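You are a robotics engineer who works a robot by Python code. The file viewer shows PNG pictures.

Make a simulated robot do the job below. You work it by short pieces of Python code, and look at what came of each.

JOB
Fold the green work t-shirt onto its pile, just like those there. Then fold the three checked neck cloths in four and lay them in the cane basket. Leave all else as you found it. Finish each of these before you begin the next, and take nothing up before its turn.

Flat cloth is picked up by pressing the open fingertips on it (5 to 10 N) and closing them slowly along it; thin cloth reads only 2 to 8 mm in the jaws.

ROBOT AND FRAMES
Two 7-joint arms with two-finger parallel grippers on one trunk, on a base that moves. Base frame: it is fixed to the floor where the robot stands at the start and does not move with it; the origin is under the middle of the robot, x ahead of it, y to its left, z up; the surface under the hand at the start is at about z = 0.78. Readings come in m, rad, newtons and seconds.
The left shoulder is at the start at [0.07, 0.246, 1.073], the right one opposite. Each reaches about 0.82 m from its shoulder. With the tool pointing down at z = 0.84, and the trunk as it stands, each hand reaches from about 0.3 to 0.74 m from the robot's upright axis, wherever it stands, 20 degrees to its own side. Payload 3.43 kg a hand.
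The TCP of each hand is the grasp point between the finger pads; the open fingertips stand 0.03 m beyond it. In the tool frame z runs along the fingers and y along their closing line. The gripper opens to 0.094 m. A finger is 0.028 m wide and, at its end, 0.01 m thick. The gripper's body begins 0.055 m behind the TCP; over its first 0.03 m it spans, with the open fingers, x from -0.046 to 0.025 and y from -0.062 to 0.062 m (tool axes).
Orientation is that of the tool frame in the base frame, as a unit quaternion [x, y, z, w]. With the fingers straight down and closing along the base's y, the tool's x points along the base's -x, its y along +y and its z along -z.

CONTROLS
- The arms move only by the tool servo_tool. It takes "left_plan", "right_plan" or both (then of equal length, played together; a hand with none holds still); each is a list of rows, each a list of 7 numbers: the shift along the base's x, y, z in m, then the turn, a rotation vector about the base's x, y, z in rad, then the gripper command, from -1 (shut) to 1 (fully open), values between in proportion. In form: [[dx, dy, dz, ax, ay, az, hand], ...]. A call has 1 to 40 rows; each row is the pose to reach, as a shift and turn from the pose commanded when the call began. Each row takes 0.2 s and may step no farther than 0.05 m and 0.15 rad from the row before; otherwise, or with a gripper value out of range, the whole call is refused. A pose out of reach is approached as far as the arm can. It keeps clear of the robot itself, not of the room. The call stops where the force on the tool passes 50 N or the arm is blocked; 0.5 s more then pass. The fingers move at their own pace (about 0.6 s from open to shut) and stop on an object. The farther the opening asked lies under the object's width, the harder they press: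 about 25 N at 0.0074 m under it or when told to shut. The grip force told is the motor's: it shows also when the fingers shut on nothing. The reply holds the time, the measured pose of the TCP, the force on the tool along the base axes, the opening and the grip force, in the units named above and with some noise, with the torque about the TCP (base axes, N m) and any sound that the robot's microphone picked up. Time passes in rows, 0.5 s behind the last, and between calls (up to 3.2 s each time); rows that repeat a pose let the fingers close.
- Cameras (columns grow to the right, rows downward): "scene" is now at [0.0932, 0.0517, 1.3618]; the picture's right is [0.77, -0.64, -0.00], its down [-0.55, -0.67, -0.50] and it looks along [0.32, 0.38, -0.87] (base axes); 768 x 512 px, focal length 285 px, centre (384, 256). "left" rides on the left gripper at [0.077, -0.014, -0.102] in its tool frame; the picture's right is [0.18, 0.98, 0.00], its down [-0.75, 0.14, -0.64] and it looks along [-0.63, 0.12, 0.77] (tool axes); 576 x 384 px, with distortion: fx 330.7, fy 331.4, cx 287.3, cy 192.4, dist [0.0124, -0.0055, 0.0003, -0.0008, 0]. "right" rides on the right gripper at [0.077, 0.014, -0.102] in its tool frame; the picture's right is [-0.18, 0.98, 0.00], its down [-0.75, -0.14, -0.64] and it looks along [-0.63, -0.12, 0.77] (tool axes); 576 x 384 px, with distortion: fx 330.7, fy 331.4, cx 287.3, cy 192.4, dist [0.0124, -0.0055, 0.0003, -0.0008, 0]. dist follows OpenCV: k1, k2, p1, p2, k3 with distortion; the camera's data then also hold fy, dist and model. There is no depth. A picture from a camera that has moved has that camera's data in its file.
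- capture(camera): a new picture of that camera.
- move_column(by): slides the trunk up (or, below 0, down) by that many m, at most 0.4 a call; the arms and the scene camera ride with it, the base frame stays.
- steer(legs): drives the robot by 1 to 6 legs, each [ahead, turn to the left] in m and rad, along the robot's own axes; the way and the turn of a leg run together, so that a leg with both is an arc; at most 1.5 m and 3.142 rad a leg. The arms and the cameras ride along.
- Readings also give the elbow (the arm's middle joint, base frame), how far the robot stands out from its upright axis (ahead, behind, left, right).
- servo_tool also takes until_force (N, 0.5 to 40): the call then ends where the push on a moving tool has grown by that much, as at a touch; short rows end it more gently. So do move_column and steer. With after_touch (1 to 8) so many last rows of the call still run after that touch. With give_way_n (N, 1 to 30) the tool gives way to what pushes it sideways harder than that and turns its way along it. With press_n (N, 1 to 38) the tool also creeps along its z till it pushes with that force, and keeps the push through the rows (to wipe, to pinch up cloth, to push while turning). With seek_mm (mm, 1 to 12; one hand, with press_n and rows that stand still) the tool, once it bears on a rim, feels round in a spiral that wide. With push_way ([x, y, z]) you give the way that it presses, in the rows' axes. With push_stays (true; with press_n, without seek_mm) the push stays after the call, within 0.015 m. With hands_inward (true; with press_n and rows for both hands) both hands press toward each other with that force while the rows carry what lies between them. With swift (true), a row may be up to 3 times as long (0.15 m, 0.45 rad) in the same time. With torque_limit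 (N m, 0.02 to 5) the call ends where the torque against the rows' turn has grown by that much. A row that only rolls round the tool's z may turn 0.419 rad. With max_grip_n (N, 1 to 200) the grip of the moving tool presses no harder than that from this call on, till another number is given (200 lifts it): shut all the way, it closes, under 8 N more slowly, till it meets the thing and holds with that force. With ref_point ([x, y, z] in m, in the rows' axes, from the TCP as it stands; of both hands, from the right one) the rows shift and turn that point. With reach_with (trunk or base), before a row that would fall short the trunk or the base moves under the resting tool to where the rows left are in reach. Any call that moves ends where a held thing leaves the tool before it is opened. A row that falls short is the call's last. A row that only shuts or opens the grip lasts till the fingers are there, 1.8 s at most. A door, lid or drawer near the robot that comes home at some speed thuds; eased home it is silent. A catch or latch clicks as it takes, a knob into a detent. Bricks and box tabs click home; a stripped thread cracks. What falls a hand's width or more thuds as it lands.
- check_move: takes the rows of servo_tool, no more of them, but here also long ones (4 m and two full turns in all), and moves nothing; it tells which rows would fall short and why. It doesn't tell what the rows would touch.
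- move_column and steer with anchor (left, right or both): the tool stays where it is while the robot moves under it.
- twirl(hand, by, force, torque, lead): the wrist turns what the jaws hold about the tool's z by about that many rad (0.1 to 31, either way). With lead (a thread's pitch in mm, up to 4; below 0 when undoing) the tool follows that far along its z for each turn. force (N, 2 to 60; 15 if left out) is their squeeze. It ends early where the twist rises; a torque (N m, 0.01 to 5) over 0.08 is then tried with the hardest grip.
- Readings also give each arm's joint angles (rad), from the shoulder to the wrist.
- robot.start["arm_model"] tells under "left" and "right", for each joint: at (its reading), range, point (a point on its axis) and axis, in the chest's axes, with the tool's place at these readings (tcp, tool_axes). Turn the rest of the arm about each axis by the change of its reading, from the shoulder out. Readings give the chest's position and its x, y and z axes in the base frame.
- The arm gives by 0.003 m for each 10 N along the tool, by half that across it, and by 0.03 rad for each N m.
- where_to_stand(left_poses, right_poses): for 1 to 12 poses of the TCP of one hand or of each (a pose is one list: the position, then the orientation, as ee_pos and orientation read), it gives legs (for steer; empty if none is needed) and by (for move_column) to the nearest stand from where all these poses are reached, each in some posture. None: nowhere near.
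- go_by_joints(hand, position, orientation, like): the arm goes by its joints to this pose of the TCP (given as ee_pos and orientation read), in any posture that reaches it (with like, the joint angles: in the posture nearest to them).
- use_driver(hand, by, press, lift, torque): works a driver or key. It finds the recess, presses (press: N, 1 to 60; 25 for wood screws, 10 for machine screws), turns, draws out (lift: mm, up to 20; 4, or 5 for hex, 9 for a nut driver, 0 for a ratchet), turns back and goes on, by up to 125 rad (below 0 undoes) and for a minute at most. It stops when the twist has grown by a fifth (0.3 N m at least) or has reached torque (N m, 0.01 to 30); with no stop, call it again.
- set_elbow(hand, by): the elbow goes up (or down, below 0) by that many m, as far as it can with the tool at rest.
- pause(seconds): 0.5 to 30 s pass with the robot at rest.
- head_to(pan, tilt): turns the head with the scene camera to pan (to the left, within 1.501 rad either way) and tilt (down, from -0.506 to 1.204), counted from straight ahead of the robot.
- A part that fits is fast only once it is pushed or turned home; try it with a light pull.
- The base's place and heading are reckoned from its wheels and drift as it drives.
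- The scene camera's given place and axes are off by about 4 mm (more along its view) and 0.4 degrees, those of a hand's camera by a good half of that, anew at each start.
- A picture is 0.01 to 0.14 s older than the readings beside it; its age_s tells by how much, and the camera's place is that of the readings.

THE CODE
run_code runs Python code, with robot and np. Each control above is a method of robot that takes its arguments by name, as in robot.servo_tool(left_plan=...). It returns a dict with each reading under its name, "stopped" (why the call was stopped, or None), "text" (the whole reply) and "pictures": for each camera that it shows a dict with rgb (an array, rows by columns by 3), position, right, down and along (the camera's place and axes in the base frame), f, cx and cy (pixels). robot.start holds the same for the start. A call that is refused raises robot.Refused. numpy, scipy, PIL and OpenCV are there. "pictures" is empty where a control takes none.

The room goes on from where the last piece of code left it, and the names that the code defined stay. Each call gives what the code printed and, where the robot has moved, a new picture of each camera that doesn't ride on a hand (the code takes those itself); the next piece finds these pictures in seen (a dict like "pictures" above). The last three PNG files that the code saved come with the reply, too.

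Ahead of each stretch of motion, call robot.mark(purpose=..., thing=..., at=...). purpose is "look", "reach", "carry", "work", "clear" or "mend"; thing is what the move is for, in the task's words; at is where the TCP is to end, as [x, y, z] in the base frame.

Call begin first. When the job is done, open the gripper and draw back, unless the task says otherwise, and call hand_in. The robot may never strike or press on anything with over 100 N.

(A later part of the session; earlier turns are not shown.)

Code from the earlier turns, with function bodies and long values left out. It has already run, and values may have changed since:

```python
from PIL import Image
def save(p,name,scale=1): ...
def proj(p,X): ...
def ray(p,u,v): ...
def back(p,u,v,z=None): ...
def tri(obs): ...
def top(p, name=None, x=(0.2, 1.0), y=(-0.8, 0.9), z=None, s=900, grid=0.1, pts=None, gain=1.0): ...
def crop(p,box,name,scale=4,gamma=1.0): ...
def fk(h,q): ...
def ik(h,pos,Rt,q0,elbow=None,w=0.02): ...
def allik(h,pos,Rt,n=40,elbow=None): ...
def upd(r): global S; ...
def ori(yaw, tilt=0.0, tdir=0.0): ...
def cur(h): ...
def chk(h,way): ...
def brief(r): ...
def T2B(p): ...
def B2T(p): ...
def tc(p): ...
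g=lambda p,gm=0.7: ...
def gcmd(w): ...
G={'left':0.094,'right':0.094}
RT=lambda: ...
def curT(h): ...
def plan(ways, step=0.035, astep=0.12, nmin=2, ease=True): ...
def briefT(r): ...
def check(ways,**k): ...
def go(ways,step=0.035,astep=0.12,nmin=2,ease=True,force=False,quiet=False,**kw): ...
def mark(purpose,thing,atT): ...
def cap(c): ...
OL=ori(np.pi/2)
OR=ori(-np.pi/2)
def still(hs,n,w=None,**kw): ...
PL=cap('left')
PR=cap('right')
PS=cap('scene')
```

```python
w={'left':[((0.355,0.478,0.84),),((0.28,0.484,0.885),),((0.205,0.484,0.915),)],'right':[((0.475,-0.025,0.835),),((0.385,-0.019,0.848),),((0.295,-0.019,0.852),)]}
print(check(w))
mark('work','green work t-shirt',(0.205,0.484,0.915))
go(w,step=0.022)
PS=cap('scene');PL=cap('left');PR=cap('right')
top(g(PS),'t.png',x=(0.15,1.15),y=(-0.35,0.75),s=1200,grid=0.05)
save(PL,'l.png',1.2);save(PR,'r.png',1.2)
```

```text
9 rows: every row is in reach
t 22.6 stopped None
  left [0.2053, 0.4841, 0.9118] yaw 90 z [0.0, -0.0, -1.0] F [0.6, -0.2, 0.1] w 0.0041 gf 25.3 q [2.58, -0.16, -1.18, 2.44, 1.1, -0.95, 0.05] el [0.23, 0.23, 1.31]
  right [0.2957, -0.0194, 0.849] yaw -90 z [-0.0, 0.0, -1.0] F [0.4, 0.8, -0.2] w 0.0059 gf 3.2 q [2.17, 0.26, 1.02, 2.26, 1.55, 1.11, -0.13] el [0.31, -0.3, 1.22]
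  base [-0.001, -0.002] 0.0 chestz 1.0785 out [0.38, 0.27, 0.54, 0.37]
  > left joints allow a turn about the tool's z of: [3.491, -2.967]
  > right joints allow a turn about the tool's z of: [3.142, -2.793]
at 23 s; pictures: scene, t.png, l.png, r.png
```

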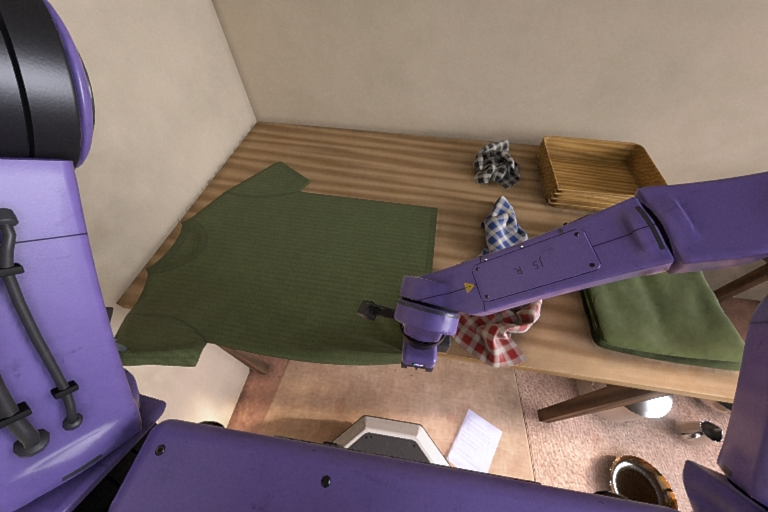

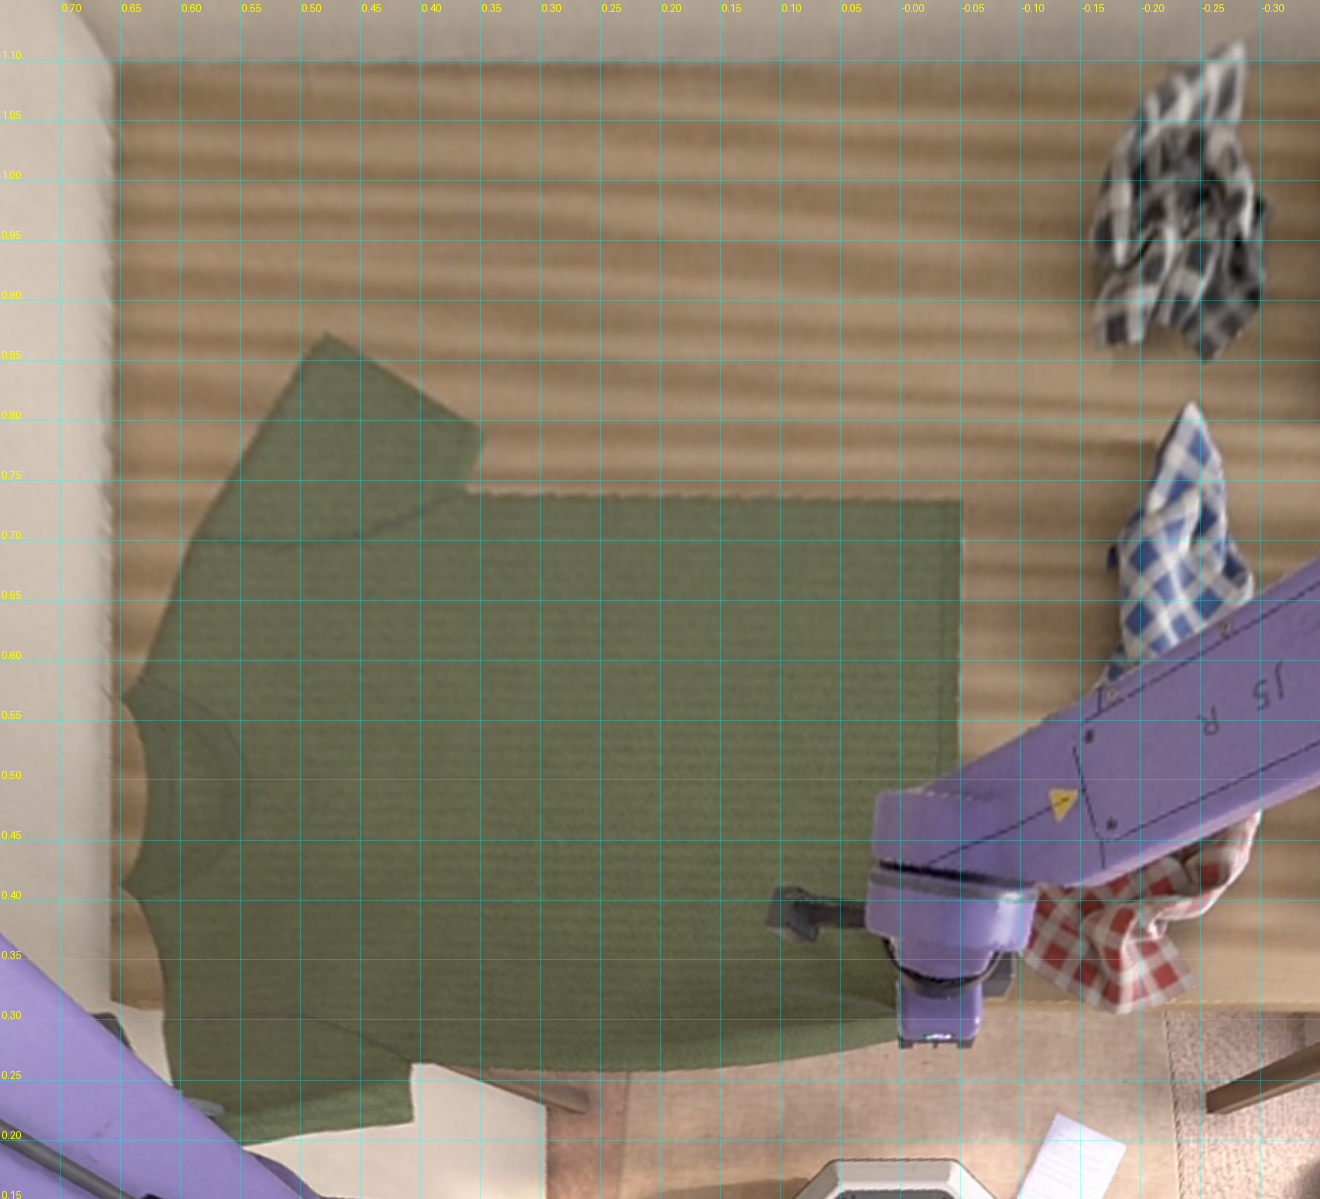

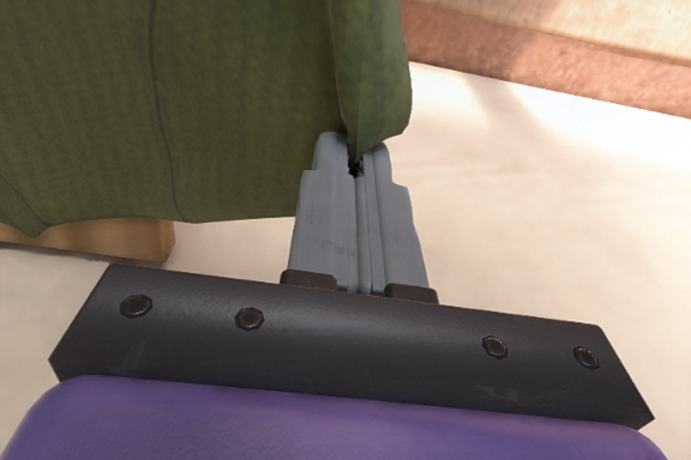

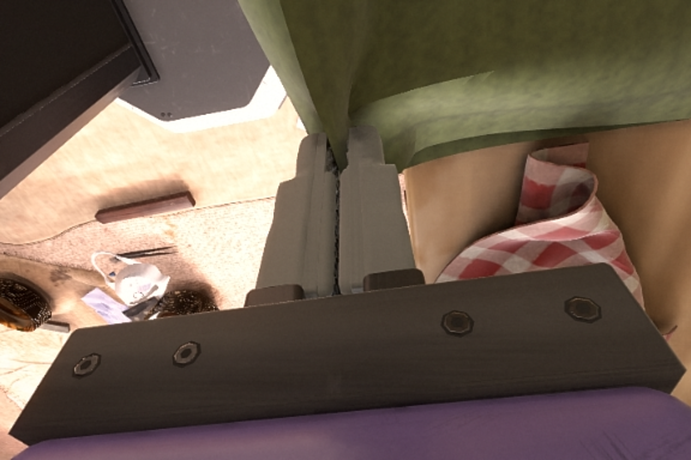

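```python
PRa=PR
w={'left':[((0.29,0.484,0.958),),((0.39,0.484,0.958),),((0.48,0.484,0.895),),((0.53,0.484,0.832),)],
   'right':[((0.325,-0.019,0.866),),((0.36,-0.019,0.866),),((0.39,-0.019,0.848),),((0.407,-0.019,0.828),)]}
mark('work','green work t-shirt',(0.53,0.484,0.832))
go(w,step=0.025)
PS=cap('scene');PL=cap('left');PR=cap('right')
top(g(PS),'t.png',x=(0.25,0.95),y=(-0.35,0.75),s=1300,grid=0.05)
save(PL,'l.png',1.2);save(PR,'r.png',1.2)
```

```text
t 26.8 stopped None
  left [0.5298, 0.4842, 0.8315] yaw 90 z [-0.0, -0.0, -1.0] F [-0.1, 0.1, 0.7] w 0.0041 gf 25.1 q [2.01, -0.03, -0.78, 1.37, 1.2, -1.18, 0.95] el [0.34, 0.26, 1.18]
  right [0.4067, -0.0189, 0.8277] yaw -90 z [-0.0, 0.0, -1.0] F [-0.6, 0.9, 0.0] w 0.0059 gf 3.1 q [2.05, 0.26, 0.94, 1.91, 1.6, 1.16, -0.48] el [0.33, -0.3, 1.19]
  base [-0.001, -0.002] 0.0 chestz 1.0784 out [0.59, 0.27, 0.54, 0.36]
  > left joints allow a turn about the tool's z of: [5.061, -2.094]
  > right joints allow a turn about the tool's z of: [3.491, -2.443]
at 27 s; pictures: scene, t.png, l.png, r.png
```

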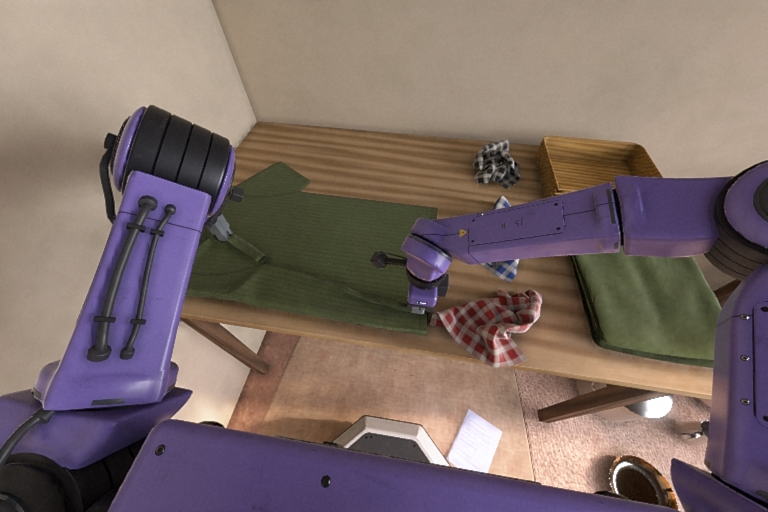

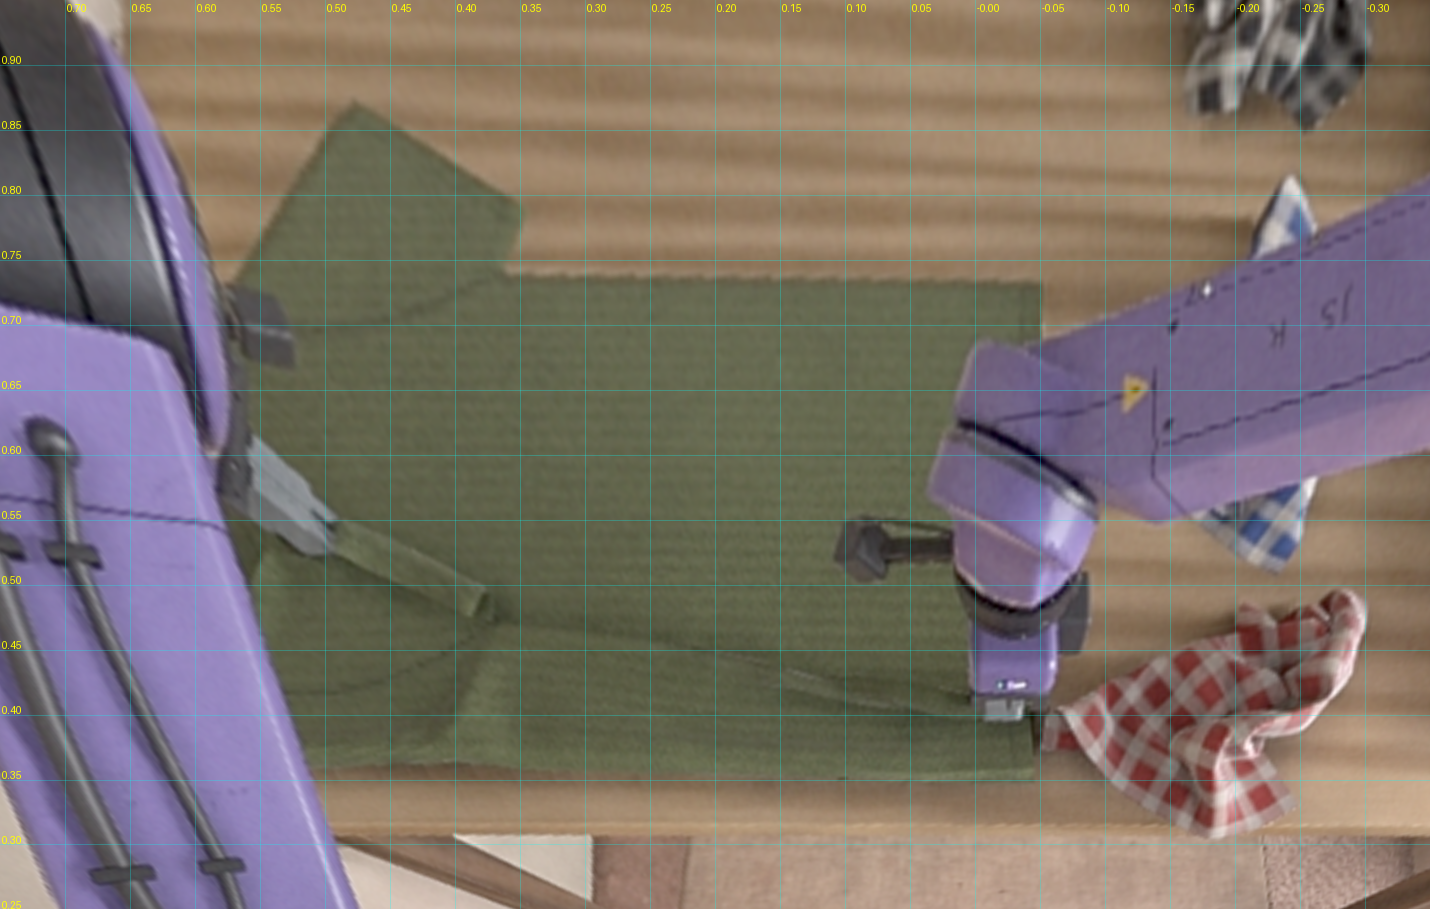

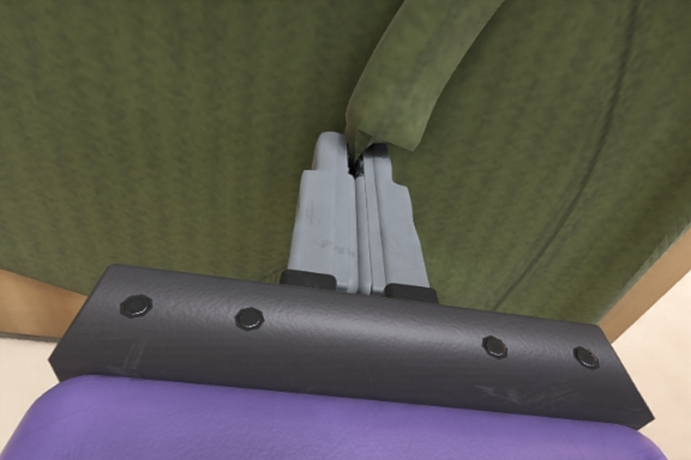

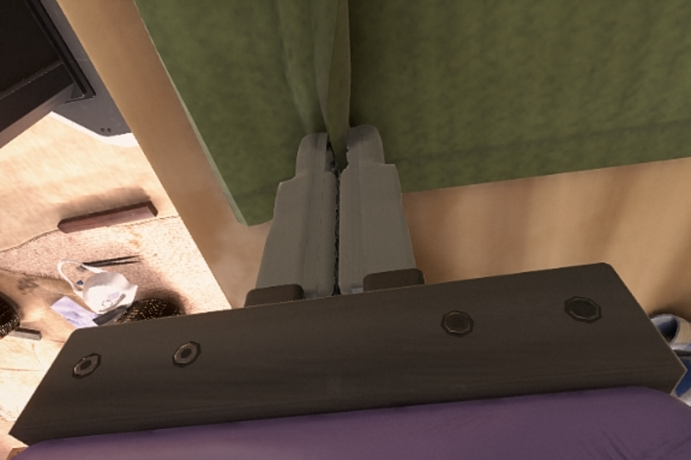

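```python
mark('clear','green work t-shirt',(0.60,0.484,0.87))
r=robot.servo_tool(left_plan=[[0,0,0,0,0,0,gcmd(0.03)]],right_plan=[[0,0,0,0,0,0,gcmd(0.03)]]);G.update(left=0.03,right=0.03);upd(r)
PLo=cap('left');PRo=cap('right')
go({'left':[((0.57,0.484,0.836),None,0.035),((0.60,0.484,0.875),None,0.045)],'right':[((0.45,-0.019,0.834),None,0.035),((0.49,-0.019,0.875),None,0.045)]},step=0.025)
PS=cap('scene');PL=cap('left');PR=cap('right')
top(g(PS),'t.png',x=(0.25,0.95),y=(-0.35,0.75),s=1300,grid=0.05)
def pair(ps,name,scale=1.2,gm=0.8):
    a=np.hstack([g(p,gm)['rgb'] for p in ps]);im=Image.fromarray(a);im.resize((int(im.width*scale),int(im.height*scale)),Image.LANCZOS).save(name)
pair([PLo,PRo],'o.png');pair([PL,PR],'h.png')
```

```text
t 29.3 stopped None
  left [0.6002, 0.4839, 0.8749] yaw 90 z [-0.01, -0.0, -1.0] F [0.1, 0.2, -0.2] w 0.044 gf 0.0 q [1.93, 0.07, -0.78, 0.95, 1.17, -1.45, 1.27] el [0.35, 0.29, 1.16]
  right [0.4901, -0.0192, 0.8748] yaw -90 z [0.0, 0.0, -1.0] F [-0.6, 0.3, 0.0] w 0.0437 gf 0.0 q [2.05, 0.23, 0.98, 1.61, 1.69, 1.33, -0.82] el [0.33, -0.29, 1.19]
  base [-0.001, -0.002] 0.0 chestz 1.0785 out [0.65, 0.27, 0.54, 0.36]
  > left joints allow a turn about the tool's z of: [4.887, -1.745]
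  > right joints allow a turn about the tool's z of: [4.189, -2.094]
at 29 s; pictures: scene, t.png, o.png, h.png
```

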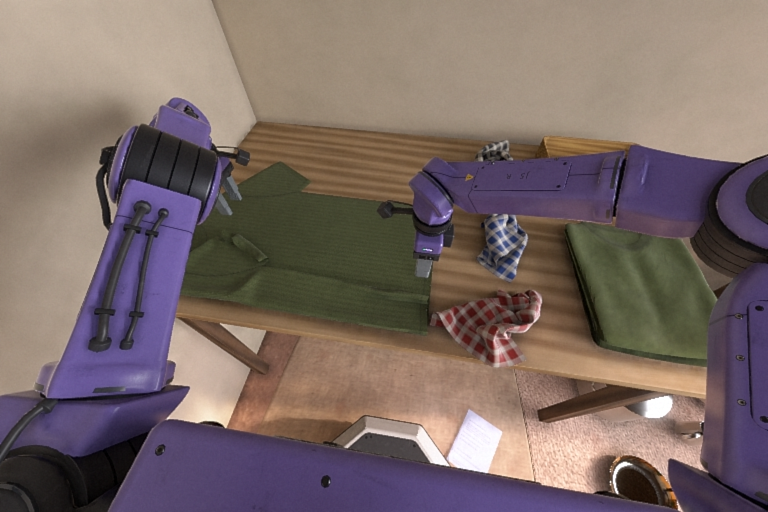

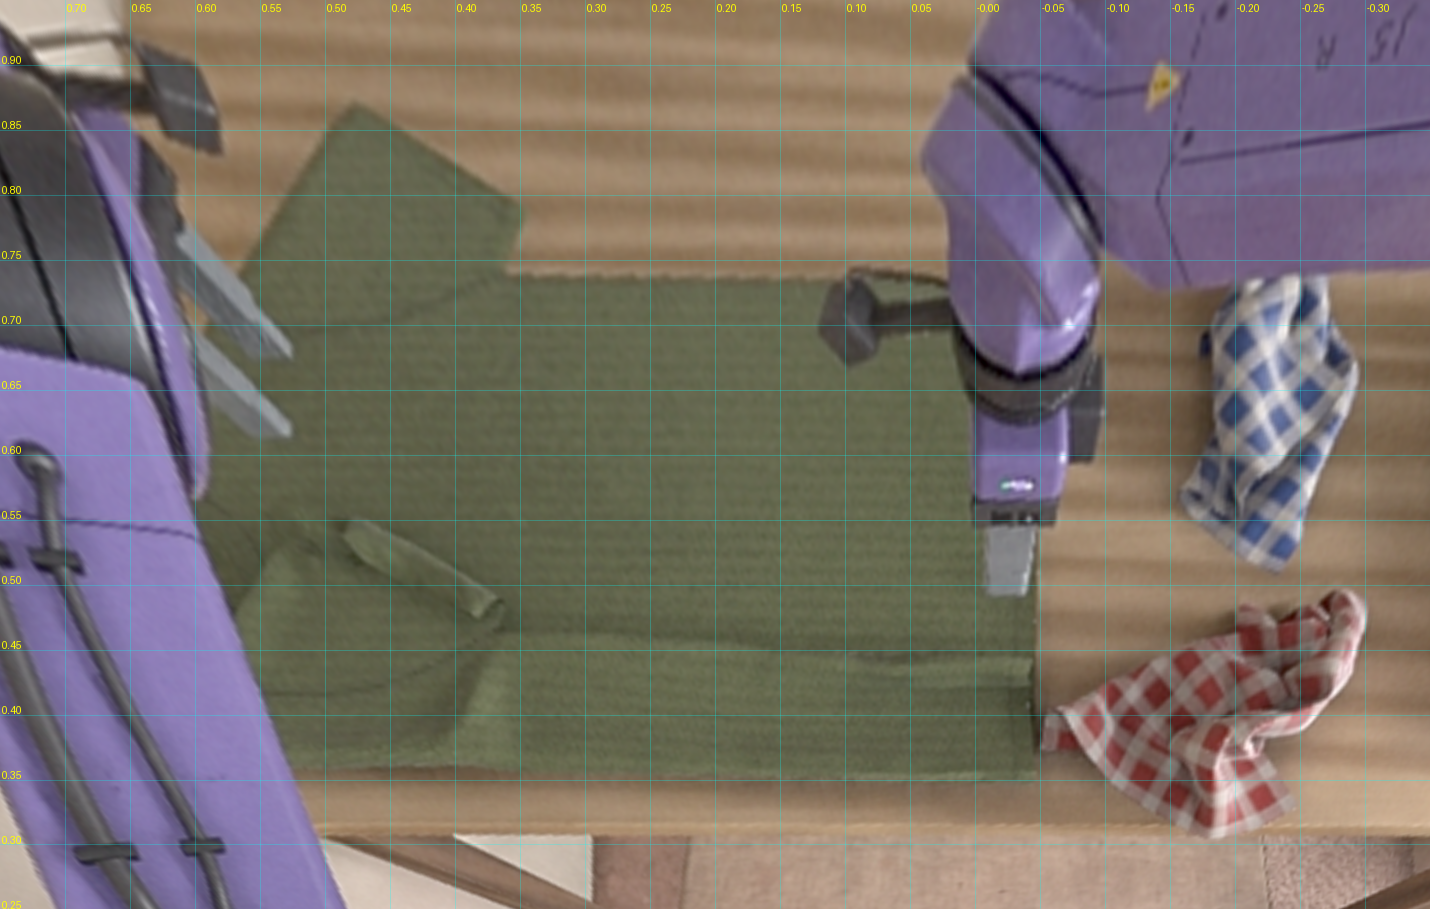

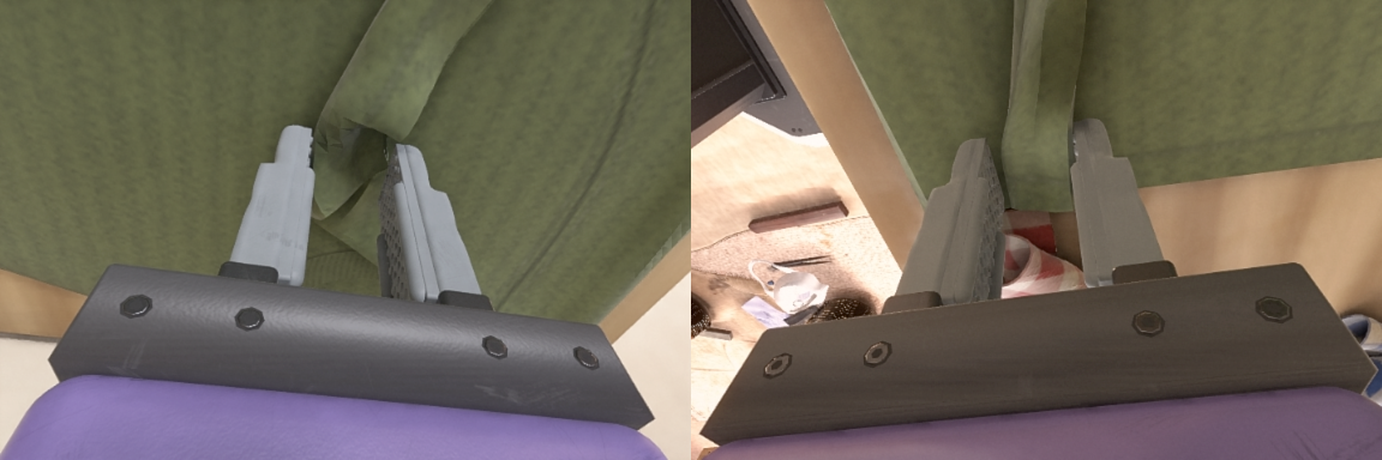

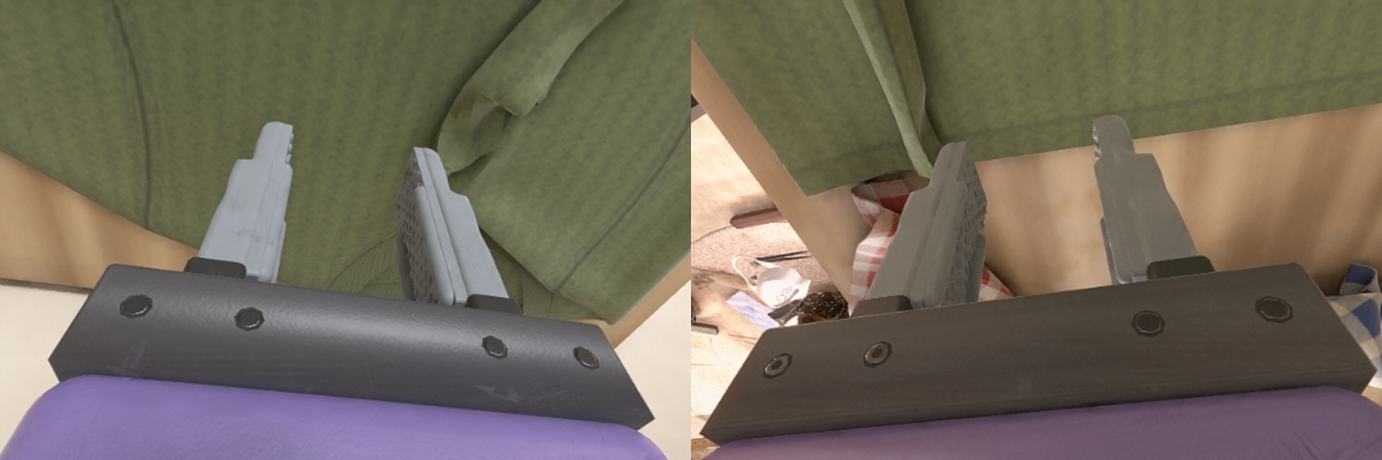

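```python
OL2=ori(np.radians(150))
mark('work','green work t-shirt',(0.57,0.405,0.82))
w={'left':[((0.49,0.462,0.865),ori(np.radians(140)),0.06),((0.472,0.46,0.823),OL2,0.06)],'right':[((0.41,-0.008,0.865),None,0.014),((0.392,-0.008,0.824),None,0.014)]}
go(w,quiet=True)
PLo=cap('left');PRo=cap('right')
go({'left':[((0.52,0.433,0.82),),((0.572,0.404,0.82),),((0.60,0.39,0.87),)],'right':[((0.44,-0.008,0.82),),((0.485,-0.008,0.82),),((0.51,-0.008,0.87),)]},step=0.018)
PS=cap('scene');PL=cap('left');PR=cap('right')
top(g(PS),'t.png',x=(0.25,0.95),y=(-0.35,0.75),s=1300,grid=0.05)
pair([PLo,PRo],'o.png');pair([PL,PR],'h.png')
```

```text
t 35.3 stopped None
  left [0.6003, 0.3897, 0.8703] yaw 150 z [0.0, 0.01, -1.0] F [-0.1, 0.5, -0.1] w 0.0588 gf 0.2 q [1.98, -0.21, -0.8, 1.2, 1.27, -1.37, 2.33] el [0.34, 0.21, 1.17]
  right [0.5098, -0.0078, 0.8693] yaw -90 z [0.0, 0.0, -1.0] F [-0.3, 0.8, -0.4] w 0.0129 gf 0.0 q [2.0, 0.17, 0.98, 1.49, 1.7, 1.35, -0.87] el [0.34, -0.27, 1.18]
  base [-0.001, -0.002] 0.0 chestz 1.0792 out [0.7, 0.27, 0.44, 0.34]
  > left joints allow a turn about the tool's z of: [6.283, -0.698]
  > right joints allow a turn about the tool's z of: [4.014, -2.094]
at 35 s; pictures: scene, t.png, o.png, h.png
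```

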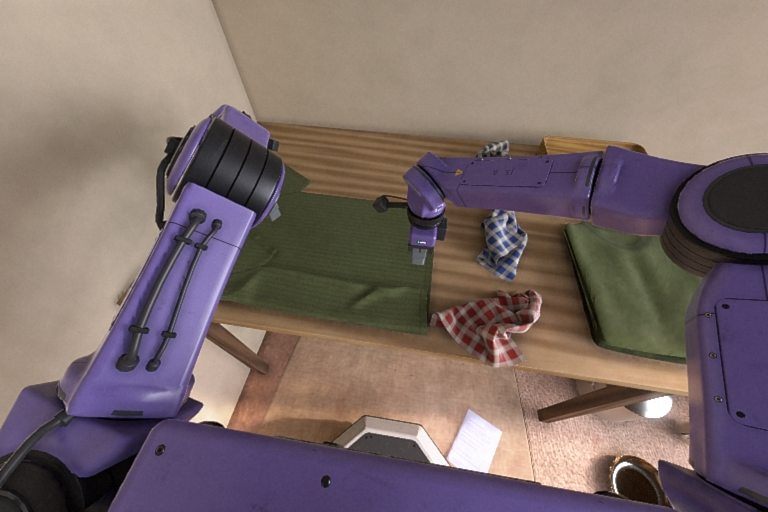

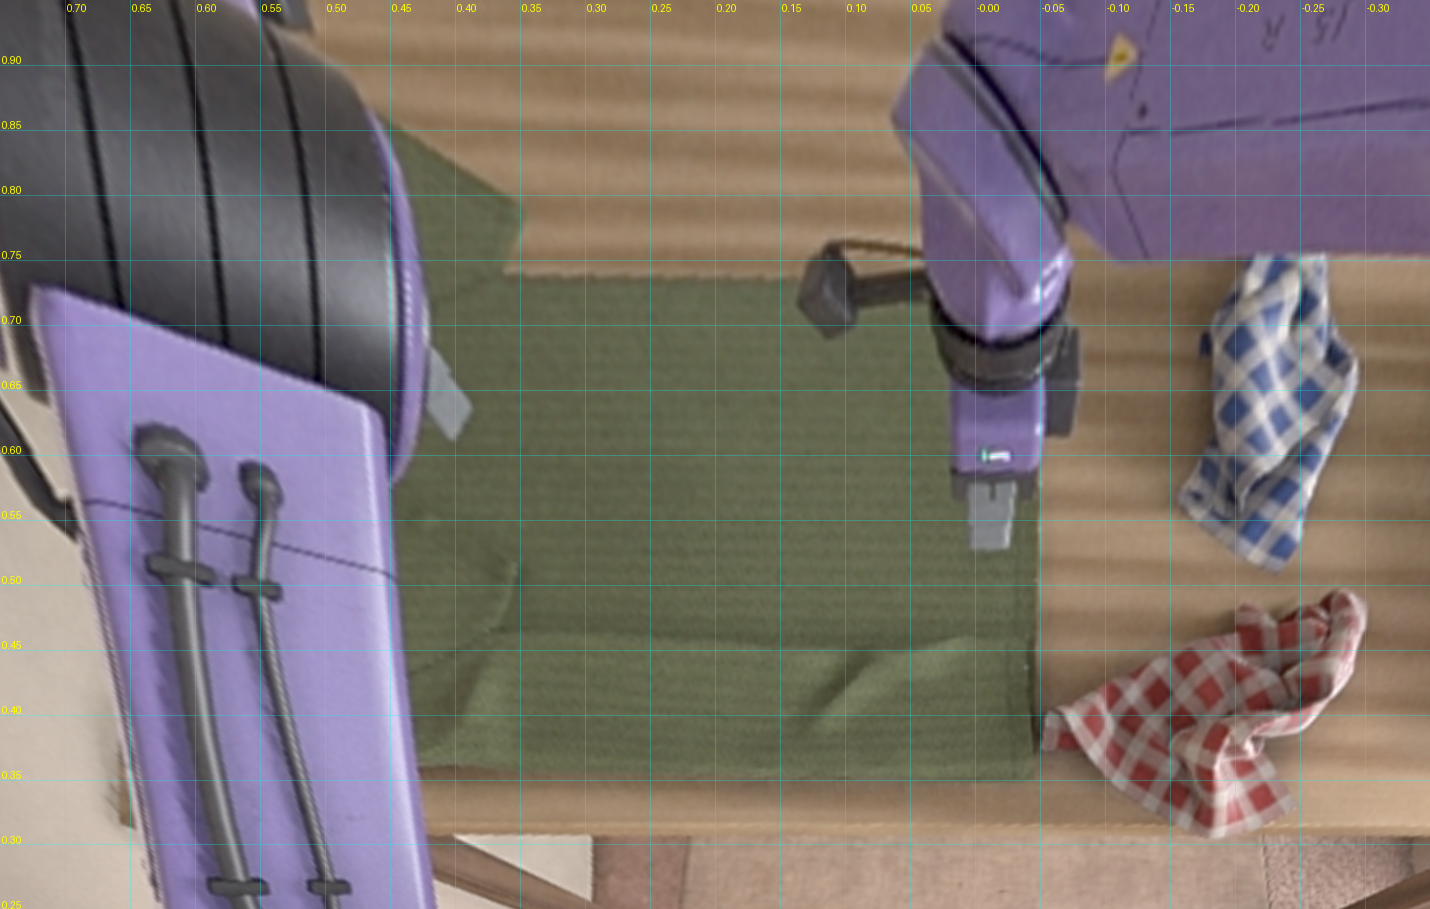

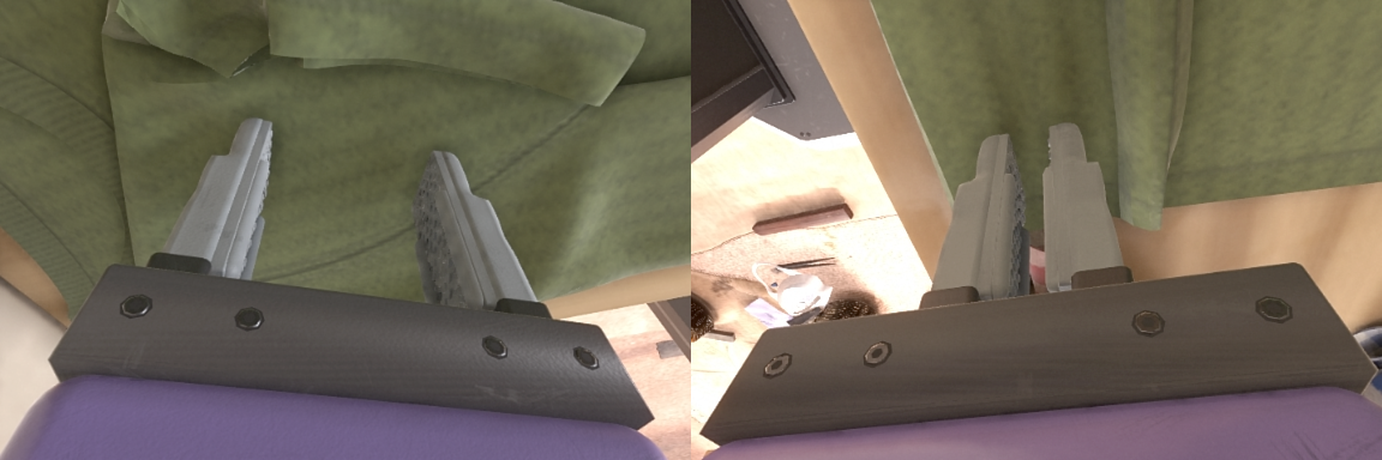

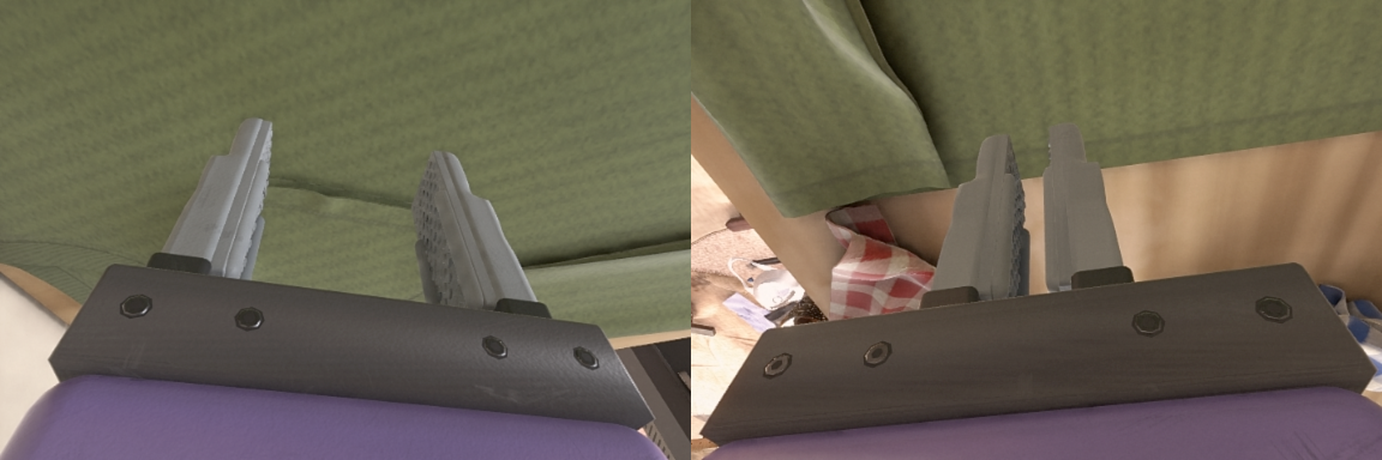

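```python
crop(PRa,(0,0,200,170),'a.png',4,0.5);crop(PRo,(0,0,200,170),'b.png',4,0.5);crop(PL,(426,250,576,384),'c.png',4,0.5)
print(tri([(PRa,158/1.2,82/1.2),(PRo,(793-691.2)/1.2,99/1.2)]))
def wts(L=None,Rr=None):
    f=lambda ps:[list(map(float,T2B(p)))+list(map(float,(RT()*o).as_quat())) for p,o in ps]
    k={}
    if L:k['left_poses']=f(L)
    if Rr:k['right_poses']=f(Rr)
    r=robot.where_to_stand(**k);print(r['text']);return r
wts([((0.83,0.48,0.812),OL),((0.83,0.48,0.85),OL)],[((0.705,-0.025,0.812),OR)]);
```

```text
(array([-0.060249  , -0.12394333,  0.24522984]), [0.0028640850404564543, 0.0028640850404564274])
legs: [[0.0, 0.244], [0.3092, 0.0], [0.0, -0.244]]
by: 0.0
at 35 s; pictures: scene, a.png, b.png, c.png
```

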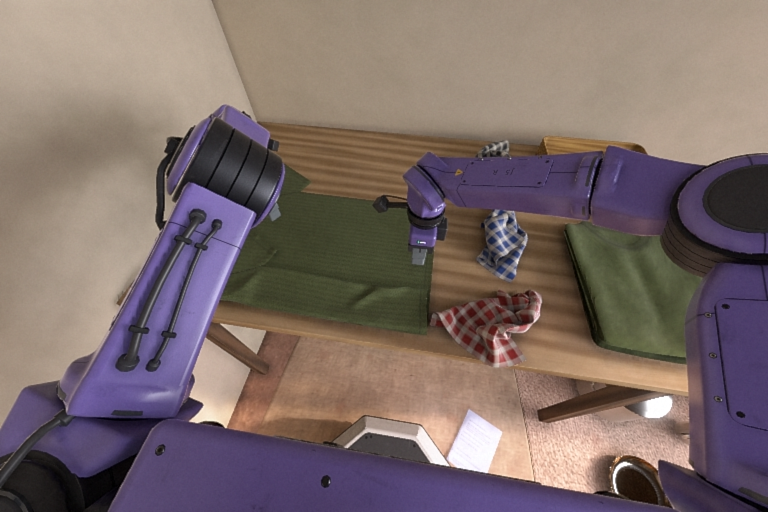

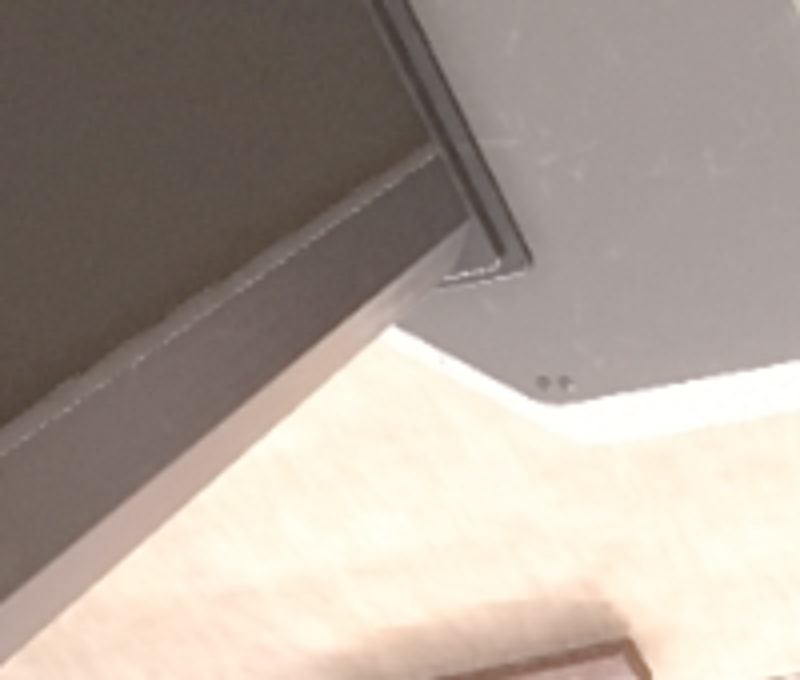

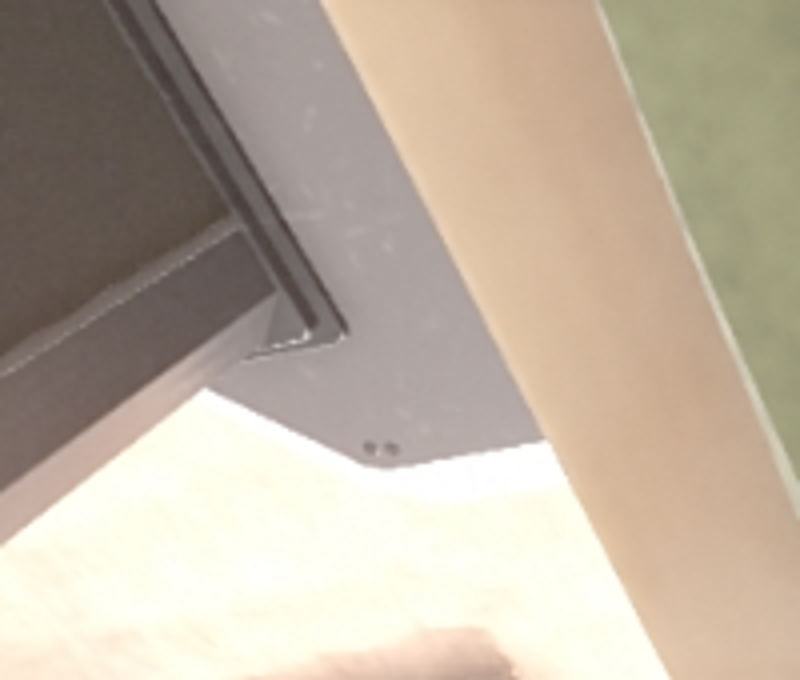

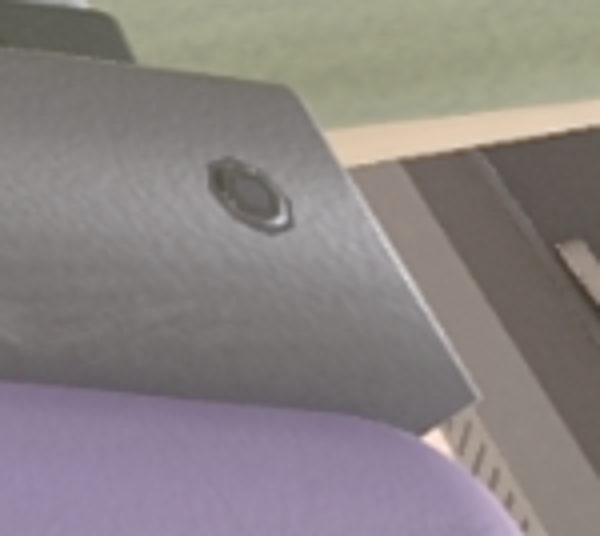

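```python
for u0 in(0.20,0.22,0.24):
    d=np.array([u0,0,0])
    L=[(0.828,0.478,0.85),(0.828,0.478,0.81),(0.75,0.478,0.93),(0.62,0.478,0.97),(0.45,0.478,0.83),(0.38,0.478,0.823)]
    Rr=[(0.707,-0.024,0.85),(0.707,-0.024,0.81),(0.68,-0.024,0.85),(0.62,-0.024,0.87),(0.56,-0.024,0.825),(0.48,-0.024,0.82)]
    print(u0,check({'left':[(np.array(p)-d,OL) for p in L],'right':[(np.array(p)-d,OR) for p in Rr]},step=0.045))
```

```text
0.2 29 rows: every row is in reach
0.22 29 rows: every row is in reach
0.24 29 rows: left hand would fall short: row 29 (row 29: joint 4 at its end (1 is at the shoulder); short by 0.009 m and 0.0 rad; the last pose is in reach with the trunk moved by 0.05 m; with reach_with the robot looks for a place from which the rows are in reach)
at 35 s; pictures: scene
```

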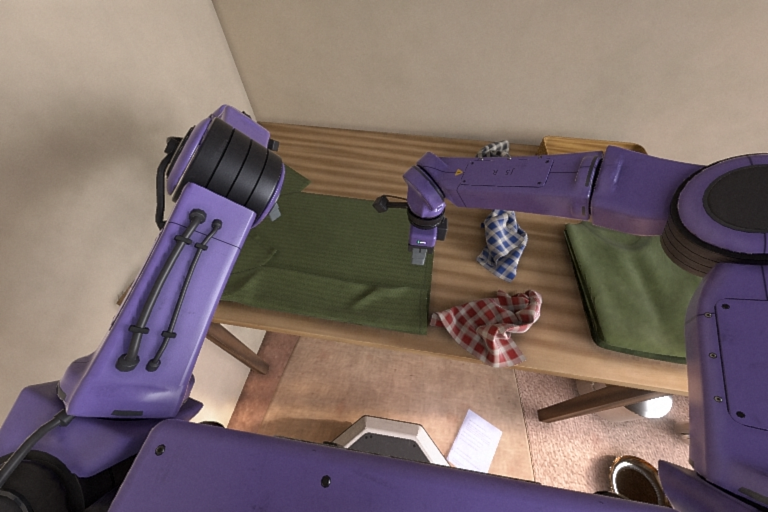

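```python
mark('reach','green work t-shirt',(0.83,0.48,0.81))
briefT(robot.steer(legs=[[0.215,0]]))
go({'left':[((0.832,0.48,0.85),OL,0.045)],'right':[((0.707,-0.026,0.85),OR,0.045)]})
PS=cap('scene');PL=cap('left');PR=cap('right')
top(g(PS),'t.png',x=(0.25,1.15),y=(-0.75,0.75),s=1000,grid=0.05)
def hv(p,h,half=0.12,z=None,s=2500):
    c,_=curT(h);top(g(p,0.8),'tmp.png',x=(c[0]-half,c[0]+half),y=(c[1]-half,c[1]+half),z=z,s=s,grid=0.02,pts=[c]);return Image.open('tmp.png').copy()
def hvs(name,z=None,half=0.12,hs=('left','right')):
    ims=[hv({'left':PL,'right':PR}[h],h,half,z,int(300/half)) for h in hs]
    W=sum(i.width for i in ims);I=Image.new('RGB',(W,ims[0].height));x=0
    for i in ims:I.paste(i,(x,0));x+=i.width
    I.save(name)
hvs('h.png',0.782)
```

```text
t 37.1 stopped None
  left [0.8157, 0.3905, 0.8716] yaw 150 z [0.0, 0.0, -1.0] F [0.1, 0.1, 0.0] w 0.0588 gf 0.0 q [1.98, -0.21, -0.8, 1.2, 1.27, -1.37, 2.32] el [0.56, 0.21, 1.17]
  right [0.7253, -0.0071, 0.8704] yaw -90 z [0.0, -0.0, -1.0] F [0.0, 0.0, 0.2] w 0.0129 gf 0.1 q [2.0, 0.17, 0.98, 1.49, 1.7, 1.35, -0.87] el [0.56, -0.27, 1.18]
  base [0.219, 0.003] 0.006 chestz 1.0793 out [0.7, 0.27, 0.44, 0.34]
t 39.9 stopped None
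  left [0.8335, 0.4802, 0.8485] yaw 90 z [0.0, 0.0, -1.0] F [0.5, 0.0, 0.7] w 0.044 gf 0.1 q [1.84, 0.11, -0.74, 0.83, 1.15, -1.43, 1.33] el [0.57, 0.3, 1.13]
  right [0.7091, -0.0258, 0.8489] yaw -90 z [0.0, 0.0, -1.0] F [-0.0, 0.5, 0.4] w 0.044 gf 0.1 q [2.0, 0.23, 0.95, 1.61, 1.66, 1.28, -0.8] el [0.56, -0.29, 1.18]
  base [0.219, 0.003] 0.006 chestz 1.0797 out [0.67, 0.27, 0.53, 0.36]
  > left joints allow a turn about the tool's z of: [4.538, -1.571]
  > right joints allow a turn about the tool's z of: [3.84, -2.094]
at 40 s; pictures: scene, t.png, tmp.png, h.png
```

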